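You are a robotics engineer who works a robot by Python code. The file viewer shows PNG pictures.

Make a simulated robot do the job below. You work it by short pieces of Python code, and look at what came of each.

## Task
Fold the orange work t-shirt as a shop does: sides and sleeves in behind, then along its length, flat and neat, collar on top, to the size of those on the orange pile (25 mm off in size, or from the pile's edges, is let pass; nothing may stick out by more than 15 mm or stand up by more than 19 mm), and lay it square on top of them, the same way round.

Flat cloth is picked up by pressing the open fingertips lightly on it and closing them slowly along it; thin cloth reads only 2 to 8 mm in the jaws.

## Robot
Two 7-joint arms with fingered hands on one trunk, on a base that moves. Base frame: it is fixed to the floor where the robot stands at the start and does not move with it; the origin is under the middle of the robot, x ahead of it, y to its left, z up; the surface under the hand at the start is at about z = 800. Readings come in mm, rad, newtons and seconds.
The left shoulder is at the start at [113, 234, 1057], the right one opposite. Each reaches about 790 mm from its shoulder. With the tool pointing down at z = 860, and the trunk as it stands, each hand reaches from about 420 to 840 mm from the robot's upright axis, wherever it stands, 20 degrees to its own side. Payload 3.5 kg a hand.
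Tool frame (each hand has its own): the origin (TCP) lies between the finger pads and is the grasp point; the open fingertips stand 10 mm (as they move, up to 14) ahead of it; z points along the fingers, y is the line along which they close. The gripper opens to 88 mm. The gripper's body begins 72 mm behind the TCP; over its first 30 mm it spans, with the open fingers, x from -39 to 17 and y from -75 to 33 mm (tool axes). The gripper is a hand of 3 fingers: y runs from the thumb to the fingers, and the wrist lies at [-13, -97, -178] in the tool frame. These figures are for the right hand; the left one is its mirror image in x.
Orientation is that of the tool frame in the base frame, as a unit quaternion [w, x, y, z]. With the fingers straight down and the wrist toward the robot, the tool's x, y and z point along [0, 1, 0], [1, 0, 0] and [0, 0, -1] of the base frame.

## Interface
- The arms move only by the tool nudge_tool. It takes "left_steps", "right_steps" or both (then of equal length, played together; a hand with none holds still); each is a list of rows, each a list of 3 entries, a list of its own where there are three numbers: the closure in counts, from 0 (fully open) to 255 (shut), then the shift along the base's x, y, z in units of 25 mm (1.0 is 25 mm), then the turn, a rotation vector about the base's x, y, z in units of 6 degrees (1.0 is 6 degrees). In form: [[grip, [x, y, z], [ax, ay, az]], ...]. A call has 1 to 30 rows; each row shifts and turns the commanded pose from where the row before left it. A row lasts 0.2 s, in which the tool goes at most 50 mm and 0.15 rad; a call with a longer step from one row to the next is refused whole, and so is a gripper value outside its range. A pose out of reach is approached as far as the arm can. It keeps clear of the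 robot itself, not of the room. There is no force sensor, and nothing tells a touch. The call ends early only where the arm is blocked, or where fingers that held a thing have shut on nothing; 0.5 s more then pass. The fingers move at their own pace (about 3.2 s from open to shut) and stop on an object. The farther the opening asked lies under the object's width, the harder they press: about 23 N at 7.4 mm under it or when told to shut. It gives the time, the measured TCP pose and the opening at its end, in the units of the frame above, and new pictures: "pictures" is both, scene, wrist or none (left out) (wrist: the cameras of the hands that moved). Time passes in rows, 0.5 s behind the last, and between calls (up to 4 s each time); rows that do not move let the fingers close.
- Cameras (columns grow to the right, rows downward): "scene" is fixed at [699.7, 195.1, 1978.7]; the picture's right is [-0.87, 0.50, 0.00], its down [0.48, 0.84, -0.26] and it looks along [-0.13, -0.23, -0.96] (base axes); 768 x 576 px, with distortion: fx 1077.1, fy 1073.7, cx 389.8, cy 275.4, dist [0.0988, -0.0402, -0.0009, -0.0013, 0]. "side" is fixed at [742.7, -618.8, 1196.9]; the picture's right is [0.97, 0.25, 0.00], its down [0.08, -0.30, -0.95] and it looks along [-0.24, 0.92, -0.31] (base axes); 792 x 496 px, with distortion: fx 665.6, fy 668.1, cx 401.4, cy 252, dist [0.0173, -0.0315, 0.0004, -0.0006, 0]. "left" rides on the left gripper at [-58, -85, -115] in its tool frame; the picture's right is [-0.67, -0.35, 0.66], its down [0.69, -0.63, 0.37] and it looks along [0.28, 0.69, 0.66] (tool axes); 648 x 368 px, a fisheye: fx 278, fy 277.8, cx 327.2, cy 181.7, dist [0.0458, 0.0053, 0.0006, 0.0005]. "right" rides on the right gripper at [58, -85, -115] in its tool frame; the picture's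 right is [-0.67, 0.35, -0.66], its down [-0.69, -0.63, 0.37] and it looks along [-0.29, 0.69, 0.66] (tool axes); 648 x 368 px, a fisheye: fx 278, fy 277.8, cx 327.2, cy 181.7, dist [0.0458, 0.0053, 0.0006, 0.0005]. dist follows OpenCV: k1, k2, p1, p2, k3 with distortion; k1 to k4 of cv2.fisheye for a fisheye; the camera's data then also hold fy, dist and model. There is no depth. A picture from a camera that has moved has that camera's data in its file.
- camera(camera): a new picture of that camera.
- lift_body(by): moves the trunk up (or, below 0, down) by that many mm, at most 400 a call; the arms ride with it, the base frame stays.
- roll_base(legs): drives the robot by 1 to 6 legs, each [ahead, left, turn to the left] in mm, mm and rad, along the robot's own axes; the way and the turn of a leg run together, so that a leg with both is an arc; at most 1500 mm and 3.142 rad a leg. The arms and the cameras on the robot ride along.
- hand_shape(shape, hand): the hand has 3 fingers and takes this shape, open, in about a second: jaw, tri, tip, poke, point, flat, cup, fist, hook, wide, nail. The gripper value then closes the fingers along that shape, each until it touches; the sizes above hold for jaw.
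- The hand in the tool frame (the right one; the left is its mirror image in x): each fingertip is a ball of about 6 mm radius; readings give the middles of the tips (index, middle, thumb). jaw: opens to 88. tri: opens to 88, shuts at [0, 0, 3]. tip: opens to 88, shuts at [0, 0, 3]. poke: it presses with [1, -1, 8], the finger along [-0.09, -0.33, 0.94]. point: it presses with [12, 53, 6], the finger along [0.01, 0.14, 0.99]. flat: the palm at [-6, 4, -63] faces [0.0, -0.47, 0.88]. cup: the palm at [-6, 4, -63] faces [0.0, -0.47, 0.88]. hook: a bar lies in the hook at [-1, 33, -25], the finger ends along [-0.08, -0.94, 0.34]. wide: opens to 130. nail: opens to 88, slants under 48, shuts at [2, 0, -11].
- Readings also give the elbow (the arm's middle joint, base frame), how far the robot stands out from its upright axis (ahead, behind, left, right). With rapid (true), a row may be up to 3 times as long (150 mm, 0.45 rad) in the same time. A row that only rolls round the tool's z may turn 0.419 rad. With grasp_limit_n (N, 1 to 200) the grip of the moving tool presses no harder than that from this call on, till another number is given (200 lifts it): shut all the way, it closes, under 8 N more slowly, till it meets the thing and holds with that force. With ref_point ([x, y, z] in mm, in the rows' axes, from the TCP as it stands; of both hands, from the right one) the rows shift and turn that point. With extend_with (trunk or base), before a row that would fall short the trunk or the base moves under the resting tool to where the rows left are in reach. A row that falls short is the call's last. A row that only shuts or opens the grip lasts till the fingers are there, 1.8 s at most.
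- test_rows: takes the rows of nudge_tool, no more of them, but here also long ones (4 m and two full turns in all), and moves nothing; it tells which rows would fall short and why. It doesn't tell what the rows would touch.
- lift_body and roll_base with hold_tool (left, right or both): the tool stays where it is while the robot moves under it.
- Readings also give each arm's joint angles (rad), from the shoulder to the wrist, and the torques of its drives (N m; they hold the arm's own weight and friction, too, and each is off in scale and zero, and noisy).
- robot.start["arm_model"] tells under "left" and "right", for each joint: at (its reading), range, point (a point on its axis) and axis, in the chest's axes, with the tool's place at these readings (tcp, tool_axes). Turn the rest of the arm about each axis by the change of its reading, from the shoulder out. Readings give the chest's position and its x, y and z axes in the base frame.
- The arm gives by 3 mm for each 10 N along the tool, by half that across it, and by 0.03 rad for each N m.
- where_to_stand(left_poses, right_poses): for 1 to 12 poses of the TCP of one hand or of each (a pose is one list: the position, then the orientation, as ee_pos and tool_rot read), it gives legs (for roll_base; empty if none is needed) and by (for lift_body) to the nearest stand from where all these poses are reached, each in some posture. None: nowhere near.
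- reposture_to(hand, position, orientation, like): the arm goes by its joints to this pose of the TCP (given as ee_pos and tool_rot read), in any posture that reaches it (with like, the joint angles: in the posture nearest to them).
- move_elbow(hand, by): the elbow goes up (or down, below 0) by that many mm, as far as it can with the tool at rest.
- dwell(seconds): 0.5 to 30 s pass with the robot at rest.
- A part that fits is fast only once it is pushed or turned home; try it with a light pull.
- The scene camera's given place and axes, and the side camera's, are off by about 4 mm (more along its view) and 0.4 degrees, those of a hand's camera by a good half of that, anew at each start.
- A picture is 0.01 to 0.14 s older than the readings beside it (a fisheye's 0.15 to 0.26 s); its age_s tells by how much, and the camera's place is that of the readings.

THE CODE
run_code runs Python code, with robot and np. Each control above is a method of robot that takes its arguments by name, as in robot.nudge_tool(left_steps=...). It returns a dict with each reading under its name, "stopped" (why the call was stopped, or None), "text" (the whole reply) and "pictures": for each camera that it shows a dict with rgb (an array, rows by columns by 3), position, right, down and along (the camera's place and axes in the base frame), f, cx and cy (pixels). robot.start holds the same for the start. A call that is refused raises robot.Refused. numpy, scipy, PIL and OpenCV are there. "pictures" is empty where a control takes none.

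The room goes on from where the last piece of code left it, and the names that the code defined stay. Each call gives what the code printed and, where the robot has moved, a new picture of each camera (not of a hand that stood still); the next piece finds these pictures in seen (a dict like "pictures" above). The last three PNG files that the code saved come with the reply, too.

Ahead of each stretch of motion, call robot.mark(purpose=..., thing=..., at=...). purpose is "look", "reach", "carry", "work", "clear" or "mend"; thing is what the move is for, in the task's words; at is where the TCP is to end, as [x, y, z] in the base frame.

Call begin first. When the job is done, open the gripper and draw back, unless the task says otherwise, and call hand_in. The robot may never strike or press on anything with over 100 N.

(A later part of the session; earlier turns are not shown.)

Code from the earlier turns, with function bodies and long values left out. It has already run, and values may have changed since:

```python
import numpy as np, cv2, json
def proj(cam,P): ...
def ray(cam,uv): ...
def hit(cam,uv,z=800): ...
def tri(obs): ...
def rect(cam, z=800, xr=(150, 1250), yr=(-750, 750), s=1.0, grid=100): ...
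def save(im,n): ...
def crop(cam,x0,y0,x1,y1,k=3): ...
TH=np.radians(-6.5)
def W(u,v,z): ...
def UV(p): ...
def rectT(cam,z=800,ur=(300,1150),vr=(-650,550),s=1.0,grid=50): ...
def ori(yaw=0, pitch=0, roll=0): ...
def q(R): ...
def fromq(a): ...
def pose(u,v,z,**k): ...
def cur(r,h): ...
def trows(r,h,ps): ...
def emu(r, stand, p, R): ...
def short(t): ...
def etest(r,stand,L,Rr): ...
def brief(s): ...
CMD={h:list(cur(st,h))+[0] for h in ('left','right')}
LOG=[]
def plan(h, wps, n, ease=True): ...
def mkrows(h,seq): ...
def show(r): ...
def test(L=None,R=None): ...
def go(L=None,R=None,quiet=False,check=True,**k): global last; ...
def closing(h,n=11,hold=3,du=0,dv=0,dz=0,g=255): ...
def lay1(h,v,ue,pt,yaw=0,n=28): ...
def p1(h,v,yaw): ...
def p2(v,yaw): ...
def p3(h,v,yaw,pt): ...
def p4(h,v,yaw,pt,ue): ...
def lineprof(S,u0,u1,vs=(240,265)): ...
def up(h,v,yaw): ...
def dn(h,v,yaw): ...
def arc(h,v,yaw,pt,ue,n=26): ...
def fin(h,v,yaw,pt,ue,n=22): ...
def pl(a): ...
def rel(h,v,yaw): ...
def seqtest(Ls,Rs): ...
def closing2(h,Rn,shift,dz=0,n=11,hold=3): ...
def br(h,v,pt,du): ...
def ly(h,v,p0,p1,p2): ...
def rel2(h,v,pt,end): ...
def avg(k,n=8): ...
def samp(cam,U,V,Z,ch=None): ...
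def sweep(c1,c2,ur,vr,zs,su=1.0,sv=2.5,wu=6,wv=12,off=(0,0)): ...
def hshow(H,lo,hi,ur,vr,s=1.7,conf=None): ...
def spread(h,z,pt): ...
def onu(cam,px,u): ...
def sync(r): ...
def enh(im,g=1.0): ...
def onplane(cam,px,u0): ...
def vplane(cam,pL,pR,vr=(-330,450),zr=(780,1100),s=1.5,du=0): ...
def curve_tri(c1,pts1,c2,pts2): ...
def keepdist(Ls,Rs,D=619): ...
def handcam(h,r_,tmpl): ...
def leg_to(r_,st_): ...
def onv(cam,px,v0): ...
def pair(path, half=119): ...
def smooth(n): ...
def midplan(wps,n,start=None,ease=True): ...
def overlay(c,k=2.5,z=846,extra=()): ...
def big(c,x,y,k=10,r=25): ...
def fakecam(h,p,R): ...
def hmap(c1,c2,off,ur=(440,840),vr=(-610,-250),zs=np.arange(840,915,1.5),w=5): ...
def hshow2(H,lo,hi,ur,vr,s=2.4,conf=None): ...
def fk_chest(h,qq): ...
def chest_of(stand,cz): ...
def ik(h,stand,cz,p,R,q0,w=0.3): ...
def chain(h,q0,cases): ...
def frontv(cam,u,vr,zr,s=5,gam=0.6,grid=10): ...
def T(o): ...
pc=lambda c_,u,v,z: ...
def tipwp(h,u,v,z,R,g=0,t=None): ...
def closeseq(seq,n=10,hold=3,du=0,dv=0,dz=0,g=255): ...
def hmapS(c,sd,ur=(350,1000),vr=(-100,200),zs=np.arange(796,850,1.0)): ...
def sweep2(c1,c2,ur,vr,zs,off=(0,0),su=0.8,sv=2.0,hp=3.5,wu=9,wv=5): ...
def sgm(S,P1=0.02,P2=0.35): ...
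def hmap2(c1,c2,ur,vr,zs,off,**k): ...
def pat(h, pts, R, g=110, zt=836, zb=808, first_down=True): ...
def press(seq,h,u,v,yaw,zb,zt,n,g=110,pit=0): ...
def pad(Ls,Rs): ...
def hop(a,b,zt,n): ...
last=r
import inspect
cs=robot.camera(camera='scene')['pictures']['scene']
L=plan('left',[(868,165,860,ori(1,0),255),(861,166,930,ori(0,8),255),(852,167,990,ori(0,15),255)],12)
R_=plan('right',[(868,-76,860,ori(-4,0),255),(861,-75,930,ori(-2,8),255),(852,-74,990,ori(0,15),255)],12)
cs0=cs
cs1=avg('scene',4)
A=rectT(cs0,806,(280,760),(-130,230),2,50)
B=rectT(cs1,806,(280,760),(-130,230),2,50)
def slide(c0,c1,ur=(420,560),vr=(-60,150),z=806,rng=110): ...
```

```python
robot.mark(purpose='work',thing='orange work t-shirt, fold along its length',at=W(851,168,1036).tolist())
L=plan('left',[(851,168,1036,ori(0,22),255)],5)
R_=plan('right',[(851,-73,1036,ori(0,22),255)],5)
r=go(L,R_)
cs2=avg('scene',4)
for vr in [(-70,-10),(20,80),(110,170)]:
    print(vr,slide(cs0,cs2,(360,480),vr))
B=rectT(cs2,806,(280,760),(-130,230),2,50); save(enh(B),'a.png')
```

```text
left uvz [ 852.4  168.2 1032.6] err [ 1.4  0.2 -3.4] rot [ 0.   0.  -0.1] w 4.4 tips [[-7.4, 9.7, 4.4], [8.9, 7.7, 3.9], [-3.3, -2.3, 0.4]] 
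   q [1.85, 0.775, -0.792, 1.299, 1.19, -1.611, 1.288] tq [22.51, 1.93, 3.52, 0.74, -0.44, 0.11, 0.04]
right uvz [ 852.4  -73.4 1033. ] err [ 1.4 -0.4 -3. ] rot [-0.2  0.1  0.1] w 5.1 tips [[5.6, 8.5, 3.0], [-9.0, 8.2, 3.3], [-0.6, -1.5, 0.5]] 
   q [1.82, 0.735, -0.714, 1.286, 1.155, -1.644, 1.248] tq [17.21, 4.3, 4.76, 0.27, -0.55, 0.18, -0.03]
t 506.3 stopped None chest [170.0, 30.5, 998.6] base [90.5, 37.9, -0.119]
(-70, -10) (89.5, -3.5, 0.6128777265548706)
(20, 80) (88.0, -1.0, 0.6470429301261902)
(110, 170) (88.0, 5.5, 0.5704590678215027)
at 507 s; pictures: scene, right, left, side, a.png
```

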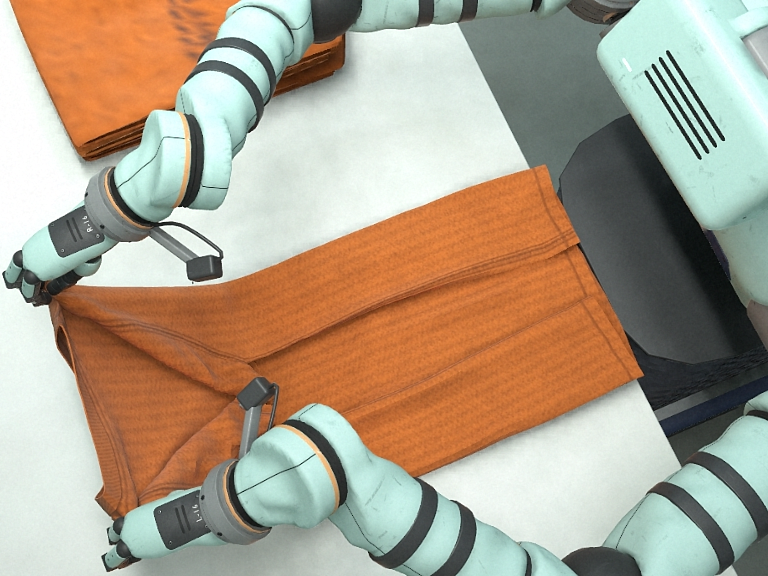

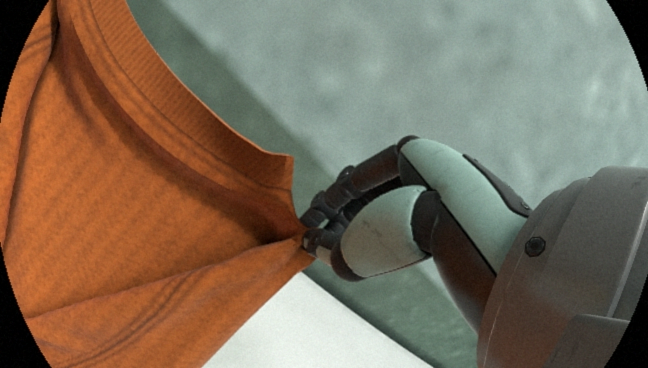

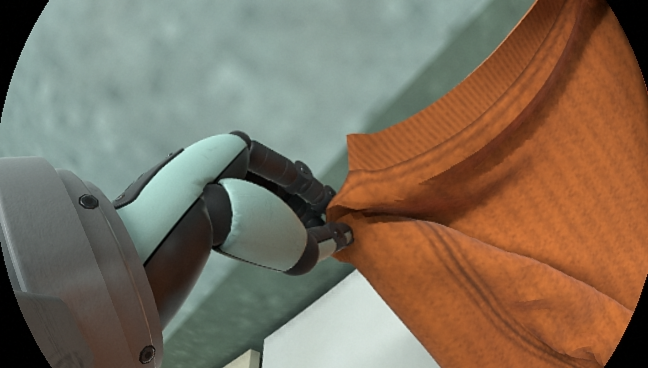

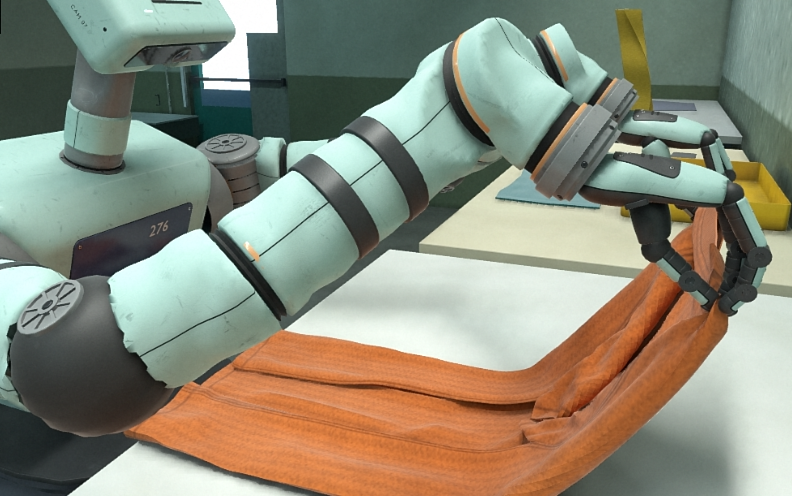

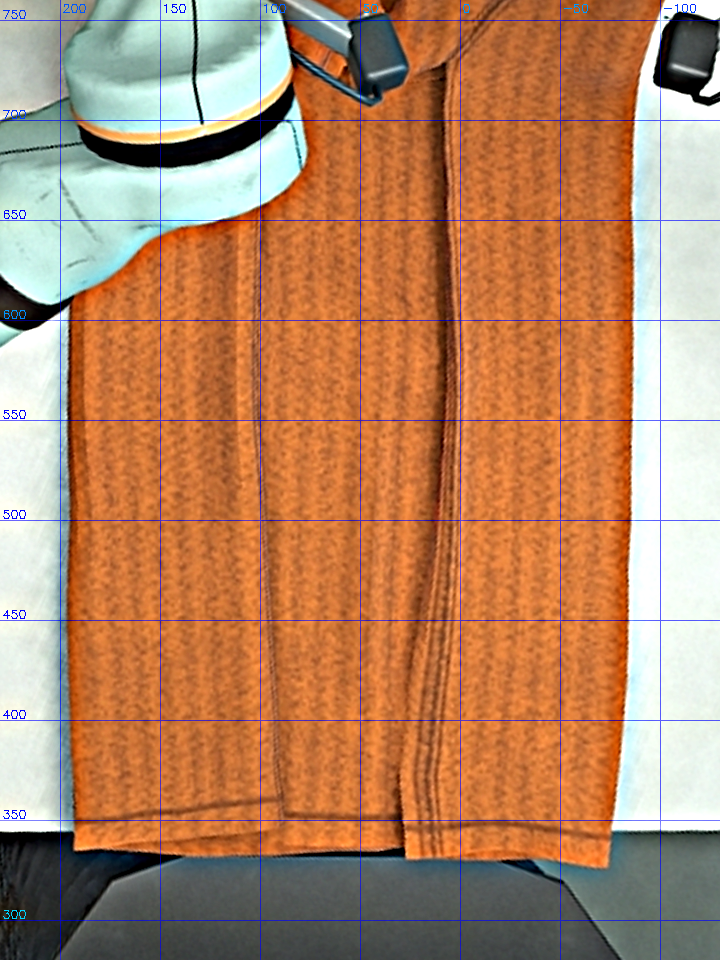

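```python
for bu in (-100,-140,-170,-210,-260):
    du=bu-86
    Ls=[(851+du,170,1036,0,22),(520,172,1020,0,35),(430,174,950,0,45),(370,176,880,0,50),(334,176,826,0,50),(310,176,826,0,55),(368,165,826,0,50),(338,165,808,0,60),(500,165,880,0,20),(630,165,812,0,0)]
    Rs=[(a[0],a[1]-241,*a[2:]) for a in Ls]
    print(bu,brief(etest(last,(bu,48,0),Ls,Rs)))
```

```text
-100 L rows 3, 4, 5, 6, 7, 8, 9 [row 3: joint 4 at its end (1 is at the should] 14.0 ; R rows 3, 4, 5, 6, 7, 8, 9 [row 3: joint 4 at its end (1 is at the should] 8.0
-140 L rows 4, 5, 6, 7 [row 4: joint 4 at its end (1 is at the should] 52.0 ; R rows 4, 5, 6, 7, 8 [row 4: joint 4 at its end (1 is at the should] 42.0
-170 L rows 7 [row 7: the arm would meet the robot's body] 53.0
-210 L rows 10 [row 10: the arm is stretched] 18.0 ; R rows 10 [row 10: the arm is stretched] 17.0
-260 L rows 10 [row 10: the arm is stretched] 57.0 ; R rows 10 [row 10: the arm is stretched] 55.0
at 509 s; pictures: scene, side
```

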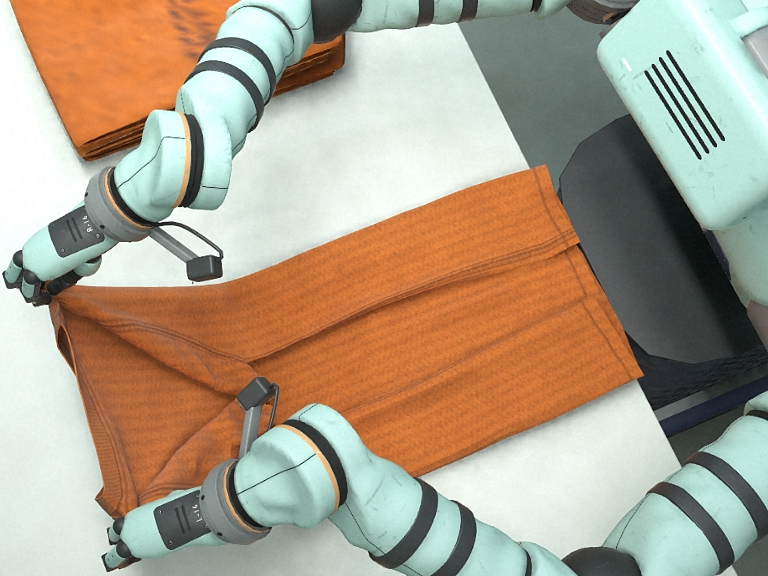

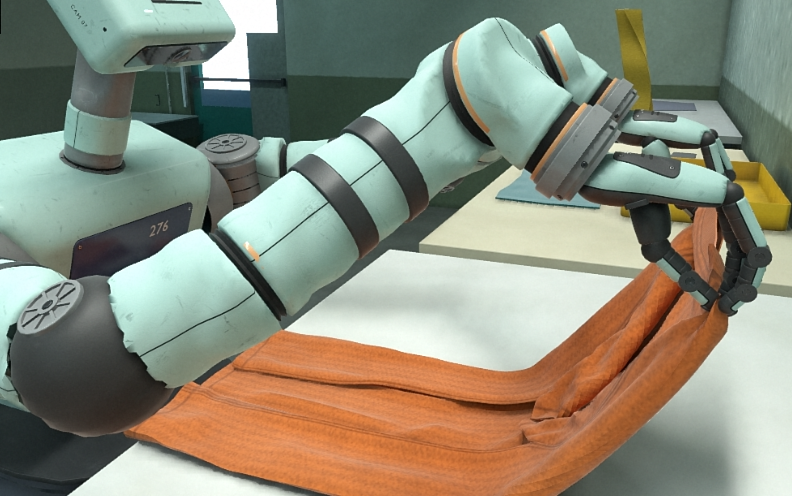

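```python
leg=leg_to(last,(-215,57,0)); print(leg)
robot.mark(purpose='work',thing='orange work t-shirt, fold along its length',at=W(550,177,1033).tolist())
r=robot.roll_base(legs=[leg]); last=r; LOG.append(r); sync(r); show(r)
print(UV(np.array([*r['robot x, y, heading'][:2],0])),np.degrees(r['robot x, y, heading'][2]-TH))
for h in ('left','right'): print(h,UV(CMD[h][0]).round(1),(ori(0,22).inv()*CMD[h][1]).as_rotvec(degrees=True).round(1))
```

```text
[-300.6523438247426, 8.263929228576037, 0.005553598620368569]
left uvz [ 552.7  177.7 1032.2] err [0. 0. 0.] rot [0. 0. 0.] w 4.4 tips [[-7.4, 9.7, 4.4], [8.9, 7.7, 3.9], [-3.3, -2.3, 0.4]] 
   q [1.85, 0.771, -0.794, 1.295, 1.19, -1.609, 1.286] tq [23.29, 2.62, 3.84, 1.37, -0.29, 0.02, 0.15]
right uvz [ 552.7  -63.3 1032.3] err [0. 0. 0.] rot [0. 0. 0.] w 5.1 tips [[5.6, 8.5, 3.0], [-9.0, 8.2, 3.3], [-0.6, -1.5, 0.5]] 
   q [1.817, 0.735, -0.712, 1.288, 1.15, -1.637, 1.25] tq [17.45, 4.38, 4.7, 0.68, -0.42, 0.04, 0.08]
t 511.2 stopped None chest [-127.1, 74.4, 998.6] base [-205.8, 86.7, -0.122]
[-214.29180653   62.84545849    0.        ] -0.4900851005960428
left [ 552.7  177.7 1032.2] [0.  0.  0.1]
right [ 552.7  -63.3 1032.3] [-0.   0.1 -0. ]
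at 511 s; pictures: scene, right, left, side
```

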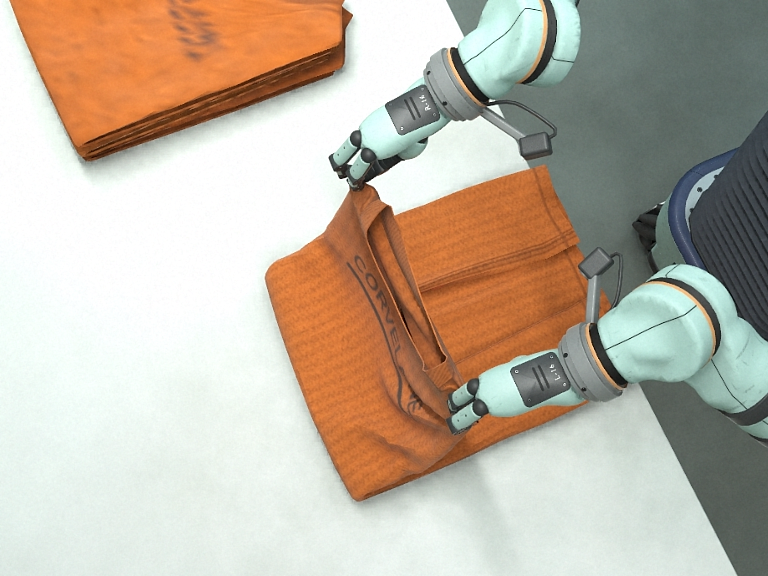

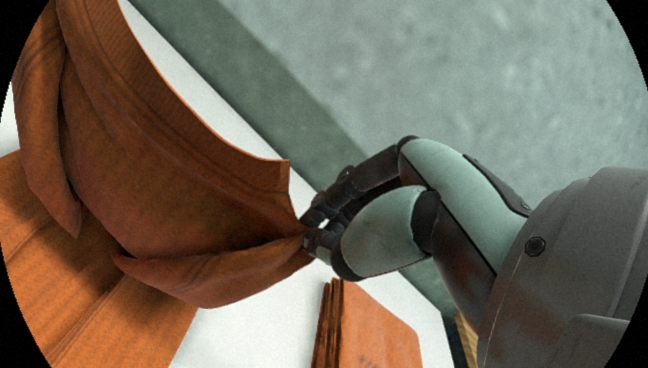

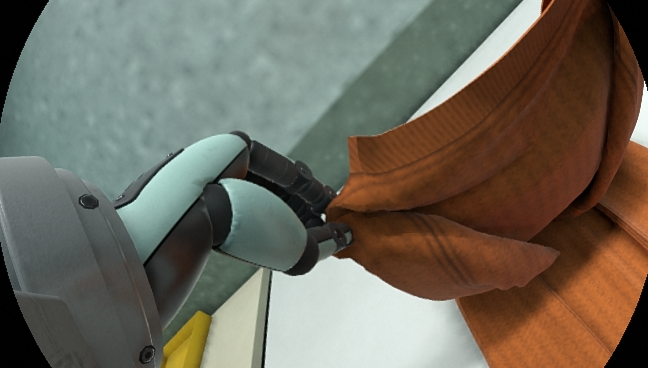

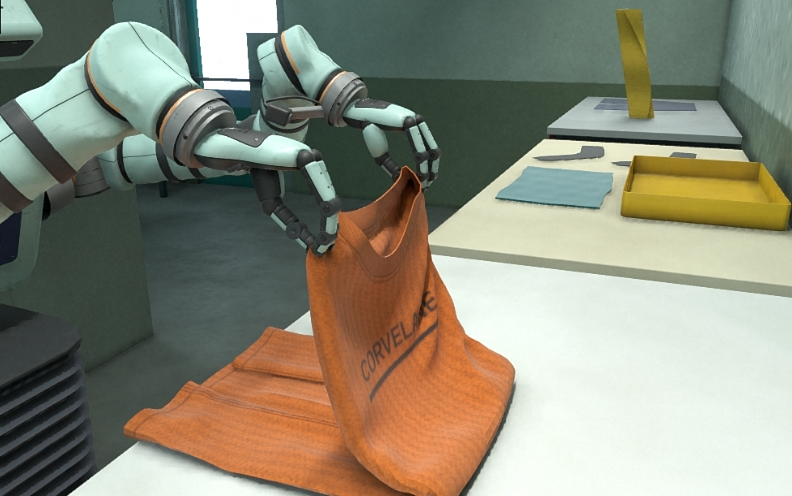

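```python
cs3=avg('scene',4); cd3=avg('side',4); cl3=avg('left',3); cr3=avg('right',3)
save(enh(rectT(cs3,812,(280,760),(-130,230),2,50)),'a.png')
def gam(im,g=0.6): return (255*(im/255.)**g).astype(np.uint8)
save(np.vstack([cv2.resize(gam(cl3['rgb'][:,300:]),None,fx=2,fy=2,interpolation=cv2.INTER_CUBIC),cv2.resize(gam(cr3['rgb'][:,:348]),None,fx=2,fy=2,interpolation=cv2.INTER_CUBIC)]),'b.png')
save(cv2.resize(cd3['rgb'][150:496,100:560],None,fx=2.5,fy=2.5,interpolation=cv2.INTER_CUBIC),'c.png')
```

```text
at 512 s; pictures: a.png, b.png, c.png
```

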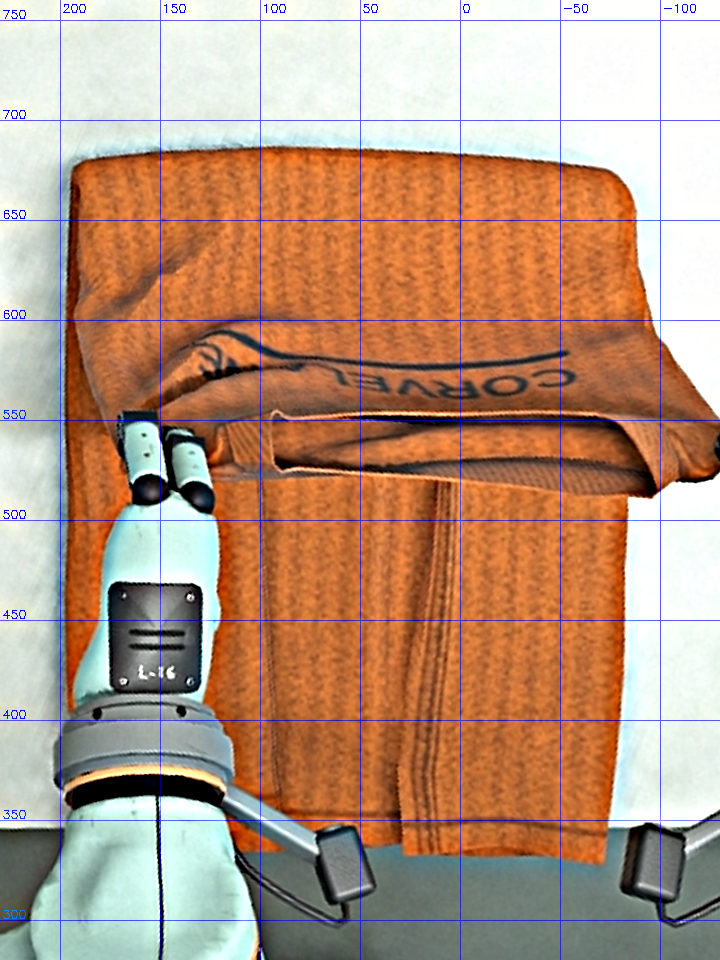

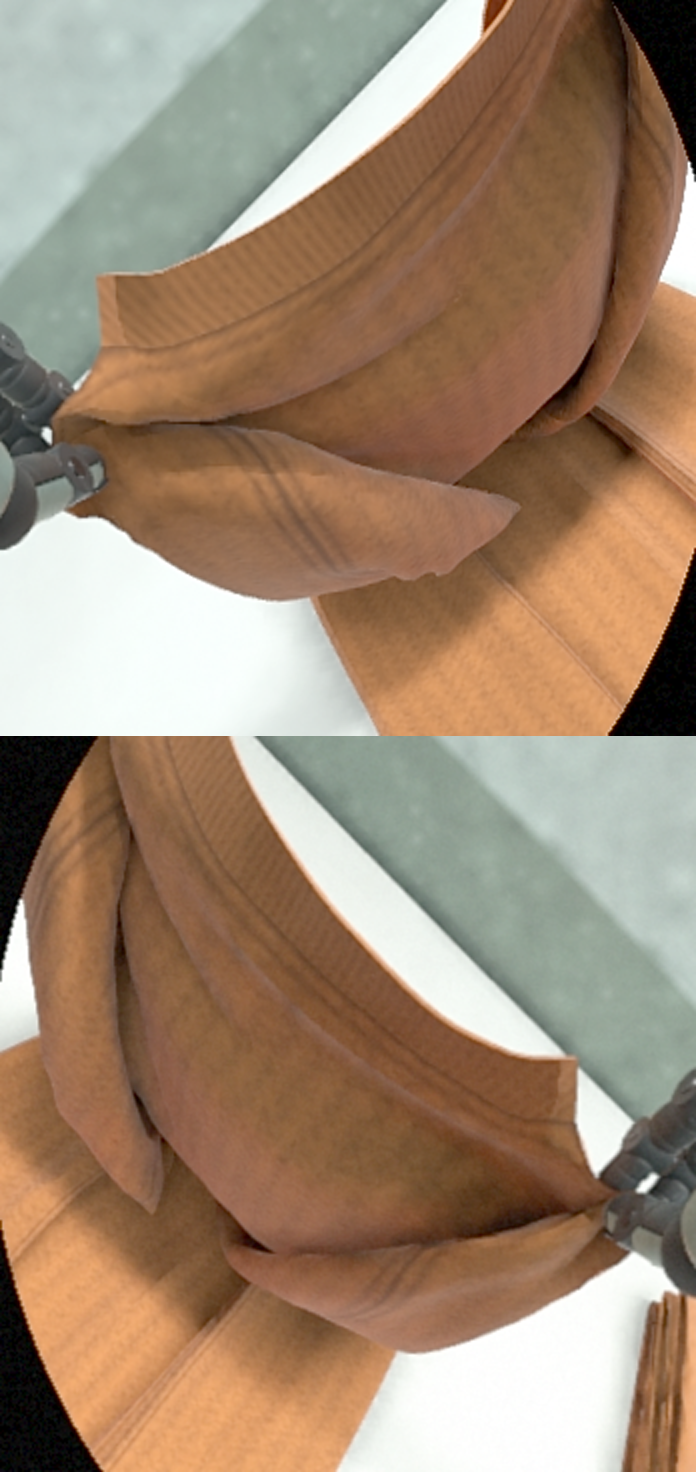

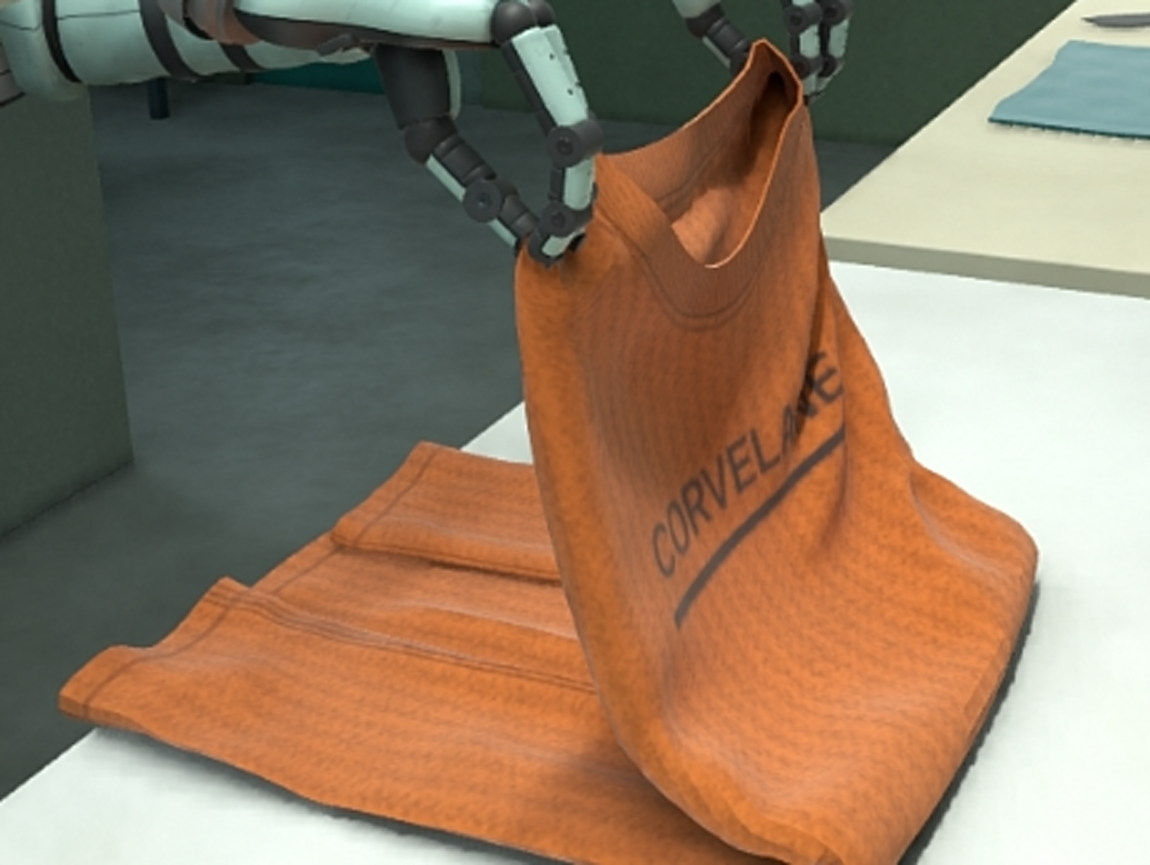

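```python
robot.mark(purpose='work',thing='orange work t-shirt, fold along its length',at=W(352,180,850).tolist())
def fp(v0,v1):
    return [(490,(2*v0+v1)/3,1036,ori(0,30),255),(440,(v0+v1)/2,1000,ori(0,36),255),(390,v1,925,ori(0,42),255),(352,v1,850,ori(0,48),255)]
L=plan('left',fp(178,180),17); R_=plan('right',fp(-63,-64),17)
r=go(L,R_)
cs4=avg('scene',4); save(enh(rectT(cs4,820,(240,720),(-130,230),2,50)),'a.png')
```

```text
left uvz [350.9 180.1 850.3] err [-1.1  0.1  0.3] rot [-0.1  0.3 -0.2] w 4.4 tips [[-7.4, 9.7, 4.4], [8.9, 7.7, 3.9], [-3.3, -2.3, 0.4]] 
   q [1.173, 0.969, -1.066, 2.395, 0.323, -1.965, 2.11] tq [14.58, 2.54, 3.12, 1.98, -0.53, -0.29, 0.01]
right uvz [351.1 -64.  850.6] err [-0.9  0.   0.6] rot [-0.3 -0.1  0.1] w 4.1 tips [[5.3, 7.9, 3.2], [-9.0, 8.2, 3.3], [-1.1, -1.4, 0.1]] 
   q [1.105, 0.932, -0.993, 2.386, 0.272, -1.916, 2.016] tq [10.21, 4.95, 4.59, 1.47, -0.55, -0.23, 0.01]
t 516.0 stopped None chest [-128.8, 74.7, 998.8] base [-205.7, 86.7, -0.122]
at 516 s; pictures: scene, right, left, side, a.png
```

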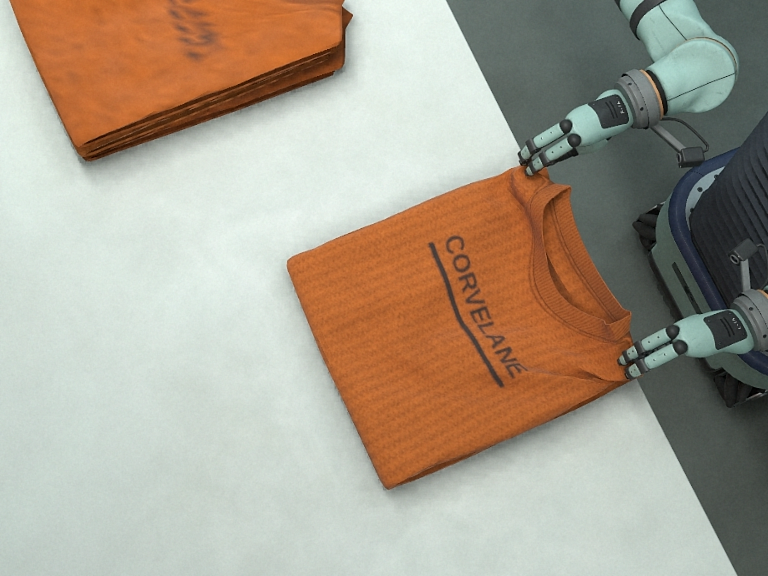

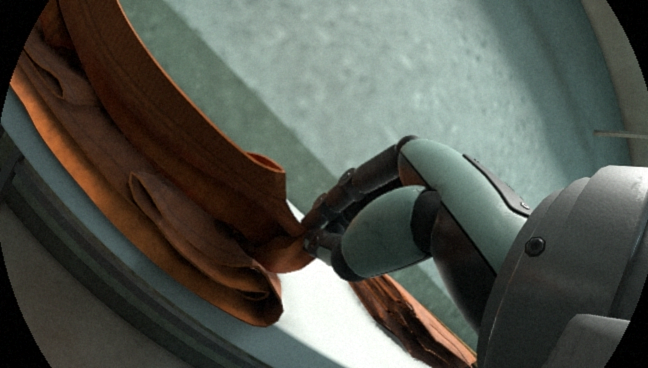

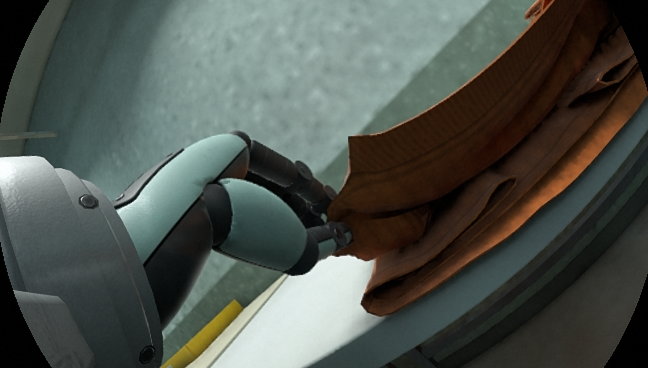

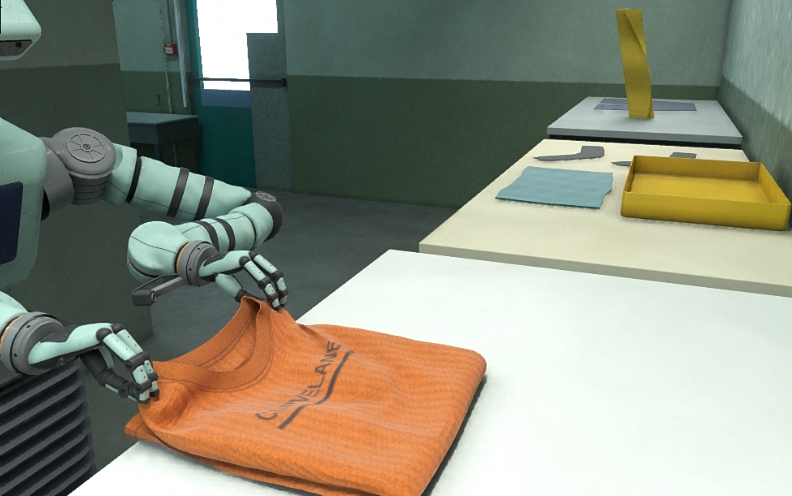

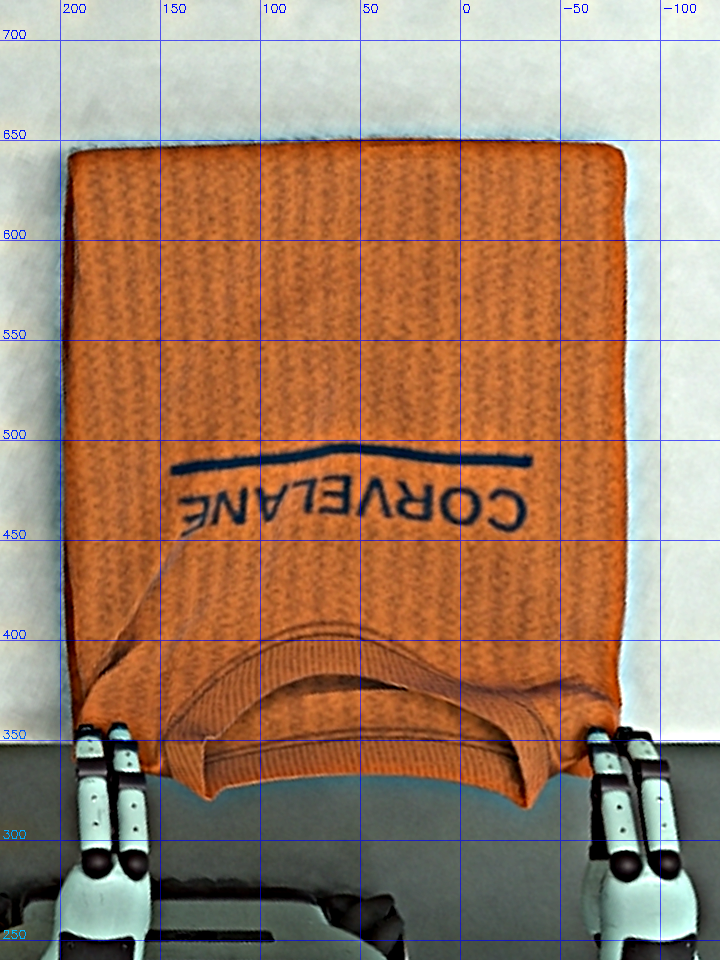

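```python
robot.mark(purpose='work',thing='orange work t-shirt, fold along its length',at=W(331,181,828).tolist())
L=plan('left',[(338,181,840,ori(0,53),255),(332,182,829,ori(0,56),255)],6); R_=plan('right',[(336,-65,840,ori(0,53),255),(329,-65,829,ori(0,56),255)],6)
r=go(L,R_)
cs4=avg('scene',4); save(enh(rectT(cs4,820,(240,720),(-130,230),2,50)),'a.png')
```

```text
left uvz [330.6 181.8 829.6] err [-1.4 -0.2  0.6] rot [-0.3  0.  -0.4] w 4.4 tips [[-7.4, 9.7, 4.4], [8.9, 7.7, 3.9], [-3.3, -2.3, 0.4]] 
   q [1.1, 0.958, -1.215, 2.391, 0.014, -1.988, 2.206] tq [13.39, 2.32, 2.97, 2.76, -0.48, -0.31, 0.04]
right uvz [327.9 -64.6 829.4] err [-1.1  0.4  0.4] rot [-0.1 -0.3  0.1] w 4.1 tips [[5.3, 7.9, 3.2], [-9.0, 8.2, 3.3], [-1.1, -1.4, 0.1]] 
   q [1.028, 0.927, -1.145, 2.389, -0.049, -1.927, 2.115] tq [9.46, 3.73, 4.03, 1.99, -0.61, -0.26, -0.03]
t 517.7 stopped None chest [-128.8, 74.6, 998.4] base [-205.7, 86.7, -0.122]
at 518 s; pictures: scene, right, left, side, a.png
```

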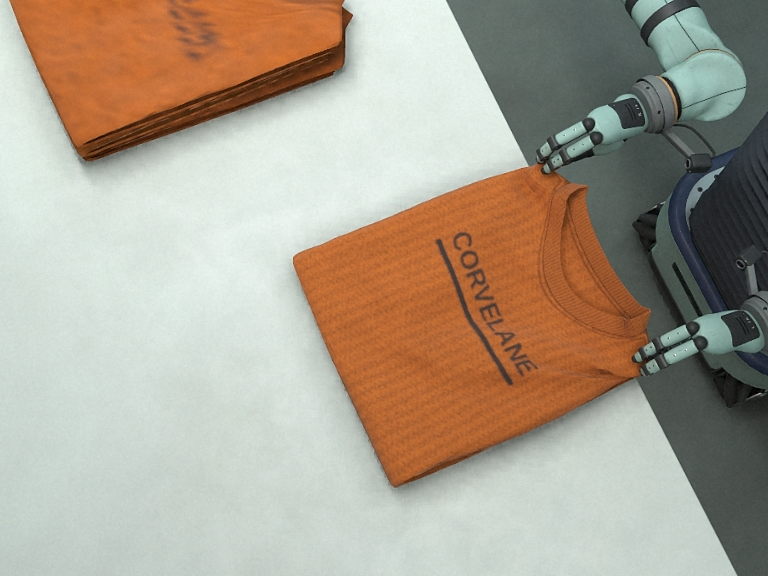

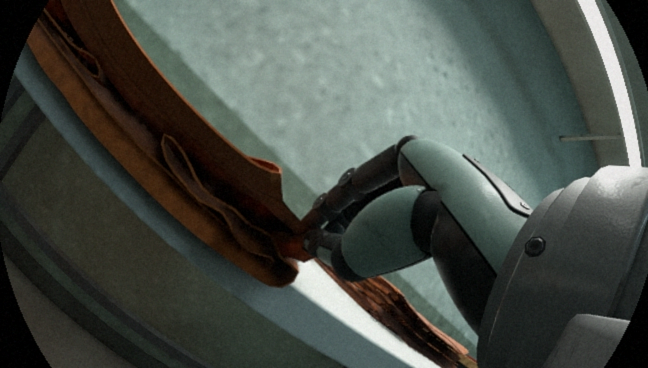

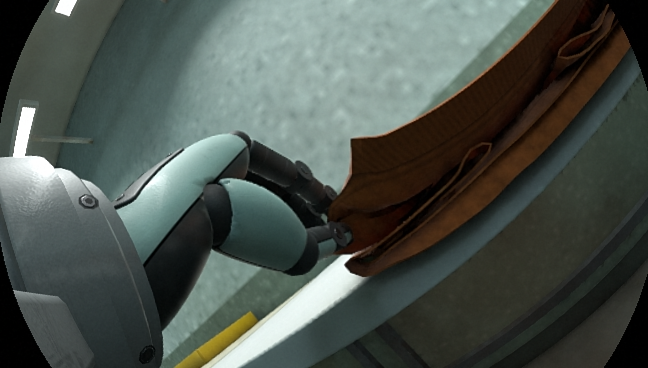

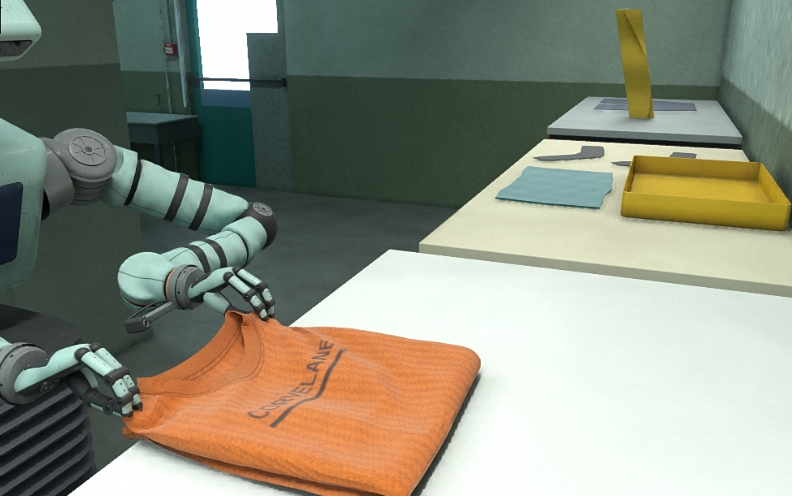

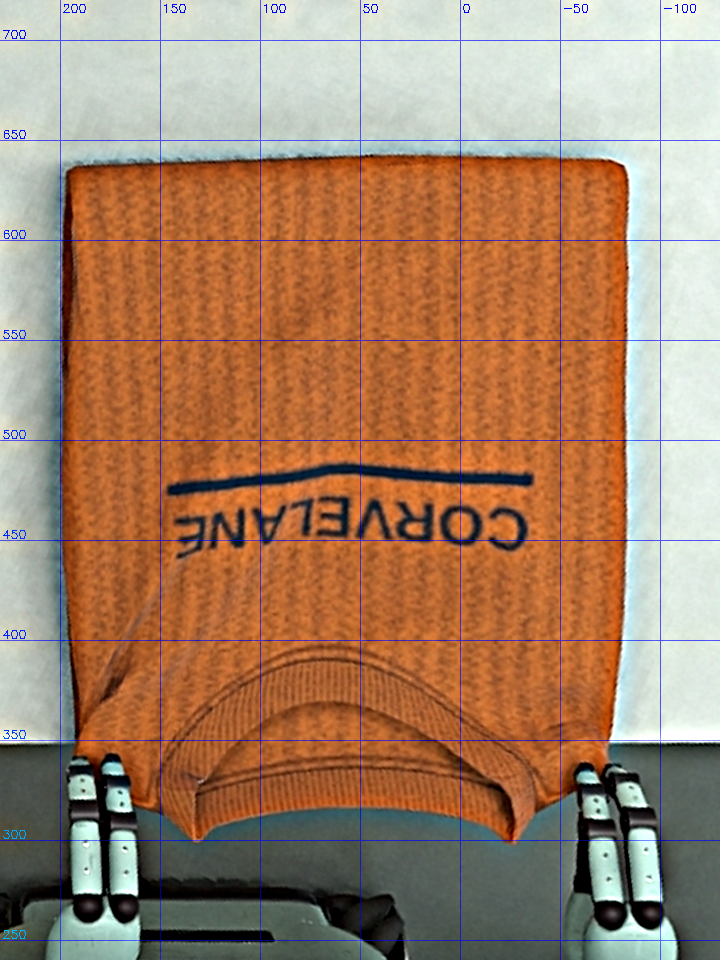

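```python
robot.mark(purpose='clear',thing='orange work t-shirt, shoulders',at=W(296,186,836).tolist())
L=plan('left',[(331,182,829,ori(0,56),215,0.25),(328,183,829,ori(0,56),175,0.5),(296,186,834,ori(0,52),150,1)],10,ease=False)
R_=plan('right',[(328,-65,829,ori(0,56),215,0.25),(325,-66,829,ori(0,56),175,0.5),(294,-69,834,ori(0,52),150,1)],10,ease=False)
r=go(L,R_)
if r:
    cs5=avg('scene',8); cd5=avg('side',8); save(enh(rectT(cs5,820,(240,720),(-130,230),2,50)),'a.png')
```

```text
left uvz [294.6 186.2 834.7] err [-1.4  0.2  0.7] rot [-0.2 -0.1 -0. ] w 34.5 tips [[-4.8, 24.5, 3.4], [9.1, 23.7, 2.8], [0.1, -25.0, 3.7]] 
   q [0.829, 0.846, -0.958, 2.52, -0.038, -1.925, 1.895] tq [9.95, 2.38, 2.53, 3.12, -0.51, -0.1, 0.13]
right uvz [293.3 -68.7 834.9] err [-0.7  0.3  0.9] rot [ 0.1 -0.4  0.2] w 36.3 tips [[4.9, 24.0, 2.9], [-9.3, 24.5, 2.6], [-1.4, -24.2, 2.2]] 
   q [0.794, 0.824, -0.923, 2.519, -0.073, -1.871, 1.836] tq [6.91, 3.55, 3.37, 2.58, -0.57, -0.12, 0.04]
t 520.6 stopped None chest [-129.6, 74.7, 998.8] base [-205.7, 86.7, -0.122]
at 521 s; pictures: scene, right, left, side, a.png
```

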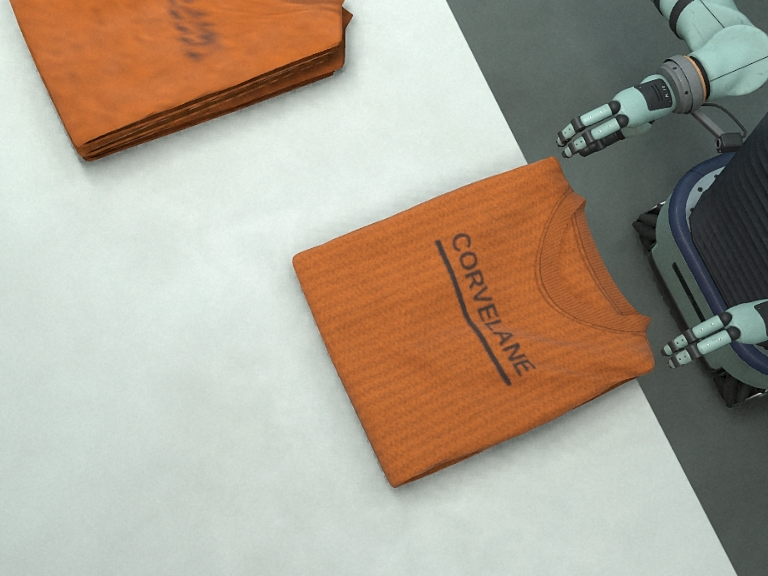

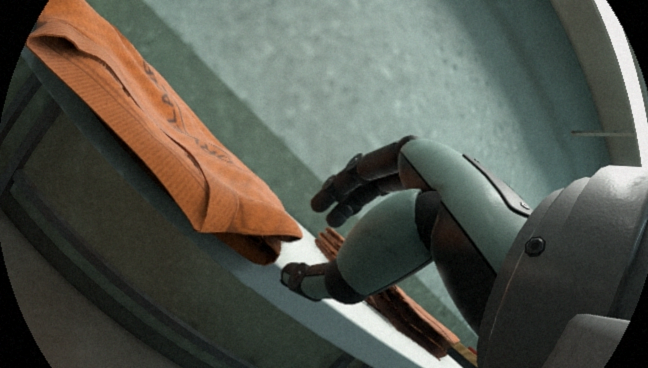

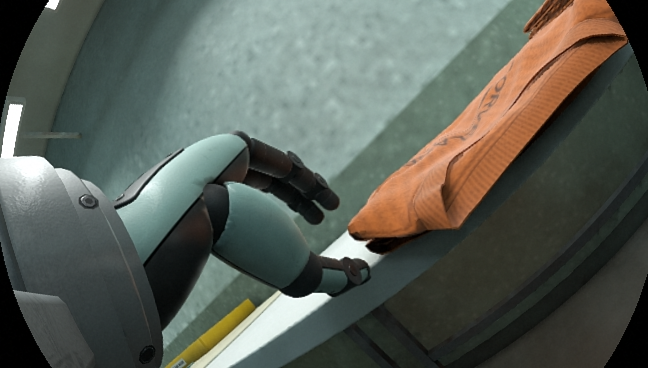

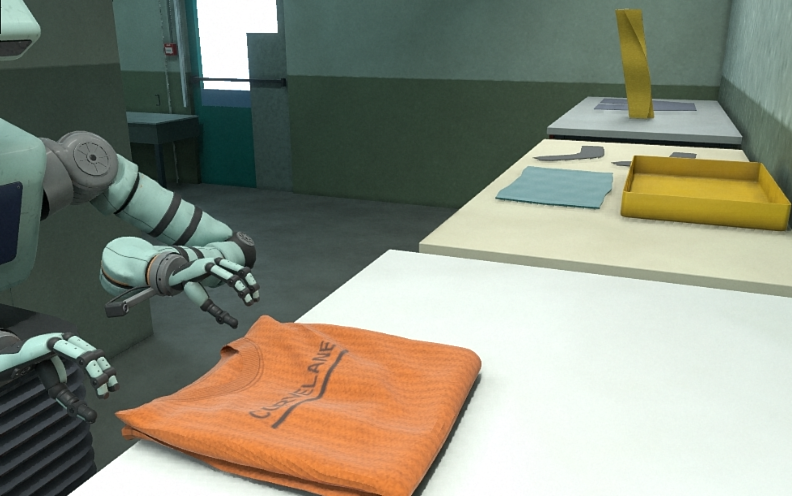

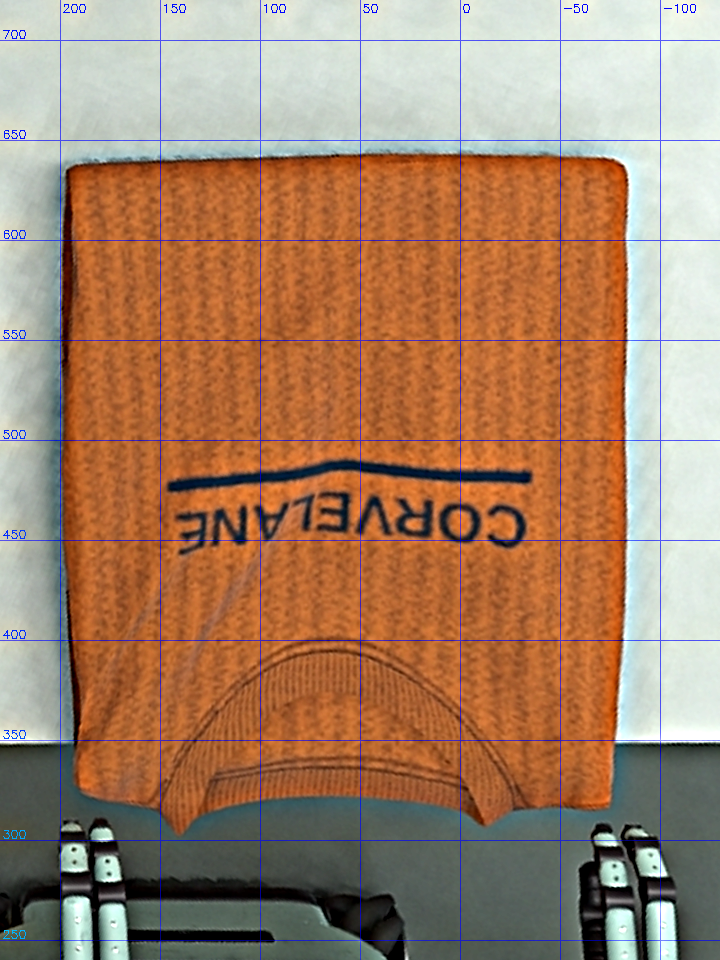

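```python
cs5=avg('scene',12); cd5=avg('side',12)
ur=(300,660); vr=(-100,215); zs=np.arange(796,856,1.0)
H5,S5=hmap2(cs5,cd5,ur,vr,zs,(-5.5,0))
save(hshow2(H5,800,845,ur,vr,2.6),'a.png')
save(cv2.resize(cd5['rgb'][290:496,100:500],None,fx=3,fy=3,interpolation=cv2.INTER_CUBIC),'b.png')
cl5=avg('left',6); cr5=avg('right',6)
save(np.vstack([frontv(cl5,330,(-100,215),(775,860),4),frontv(cr5,330,(-100,215),(775,860),4)]),'c.png')
```

```text
at 521 s; pictures: a.png, b.png, c.png
```

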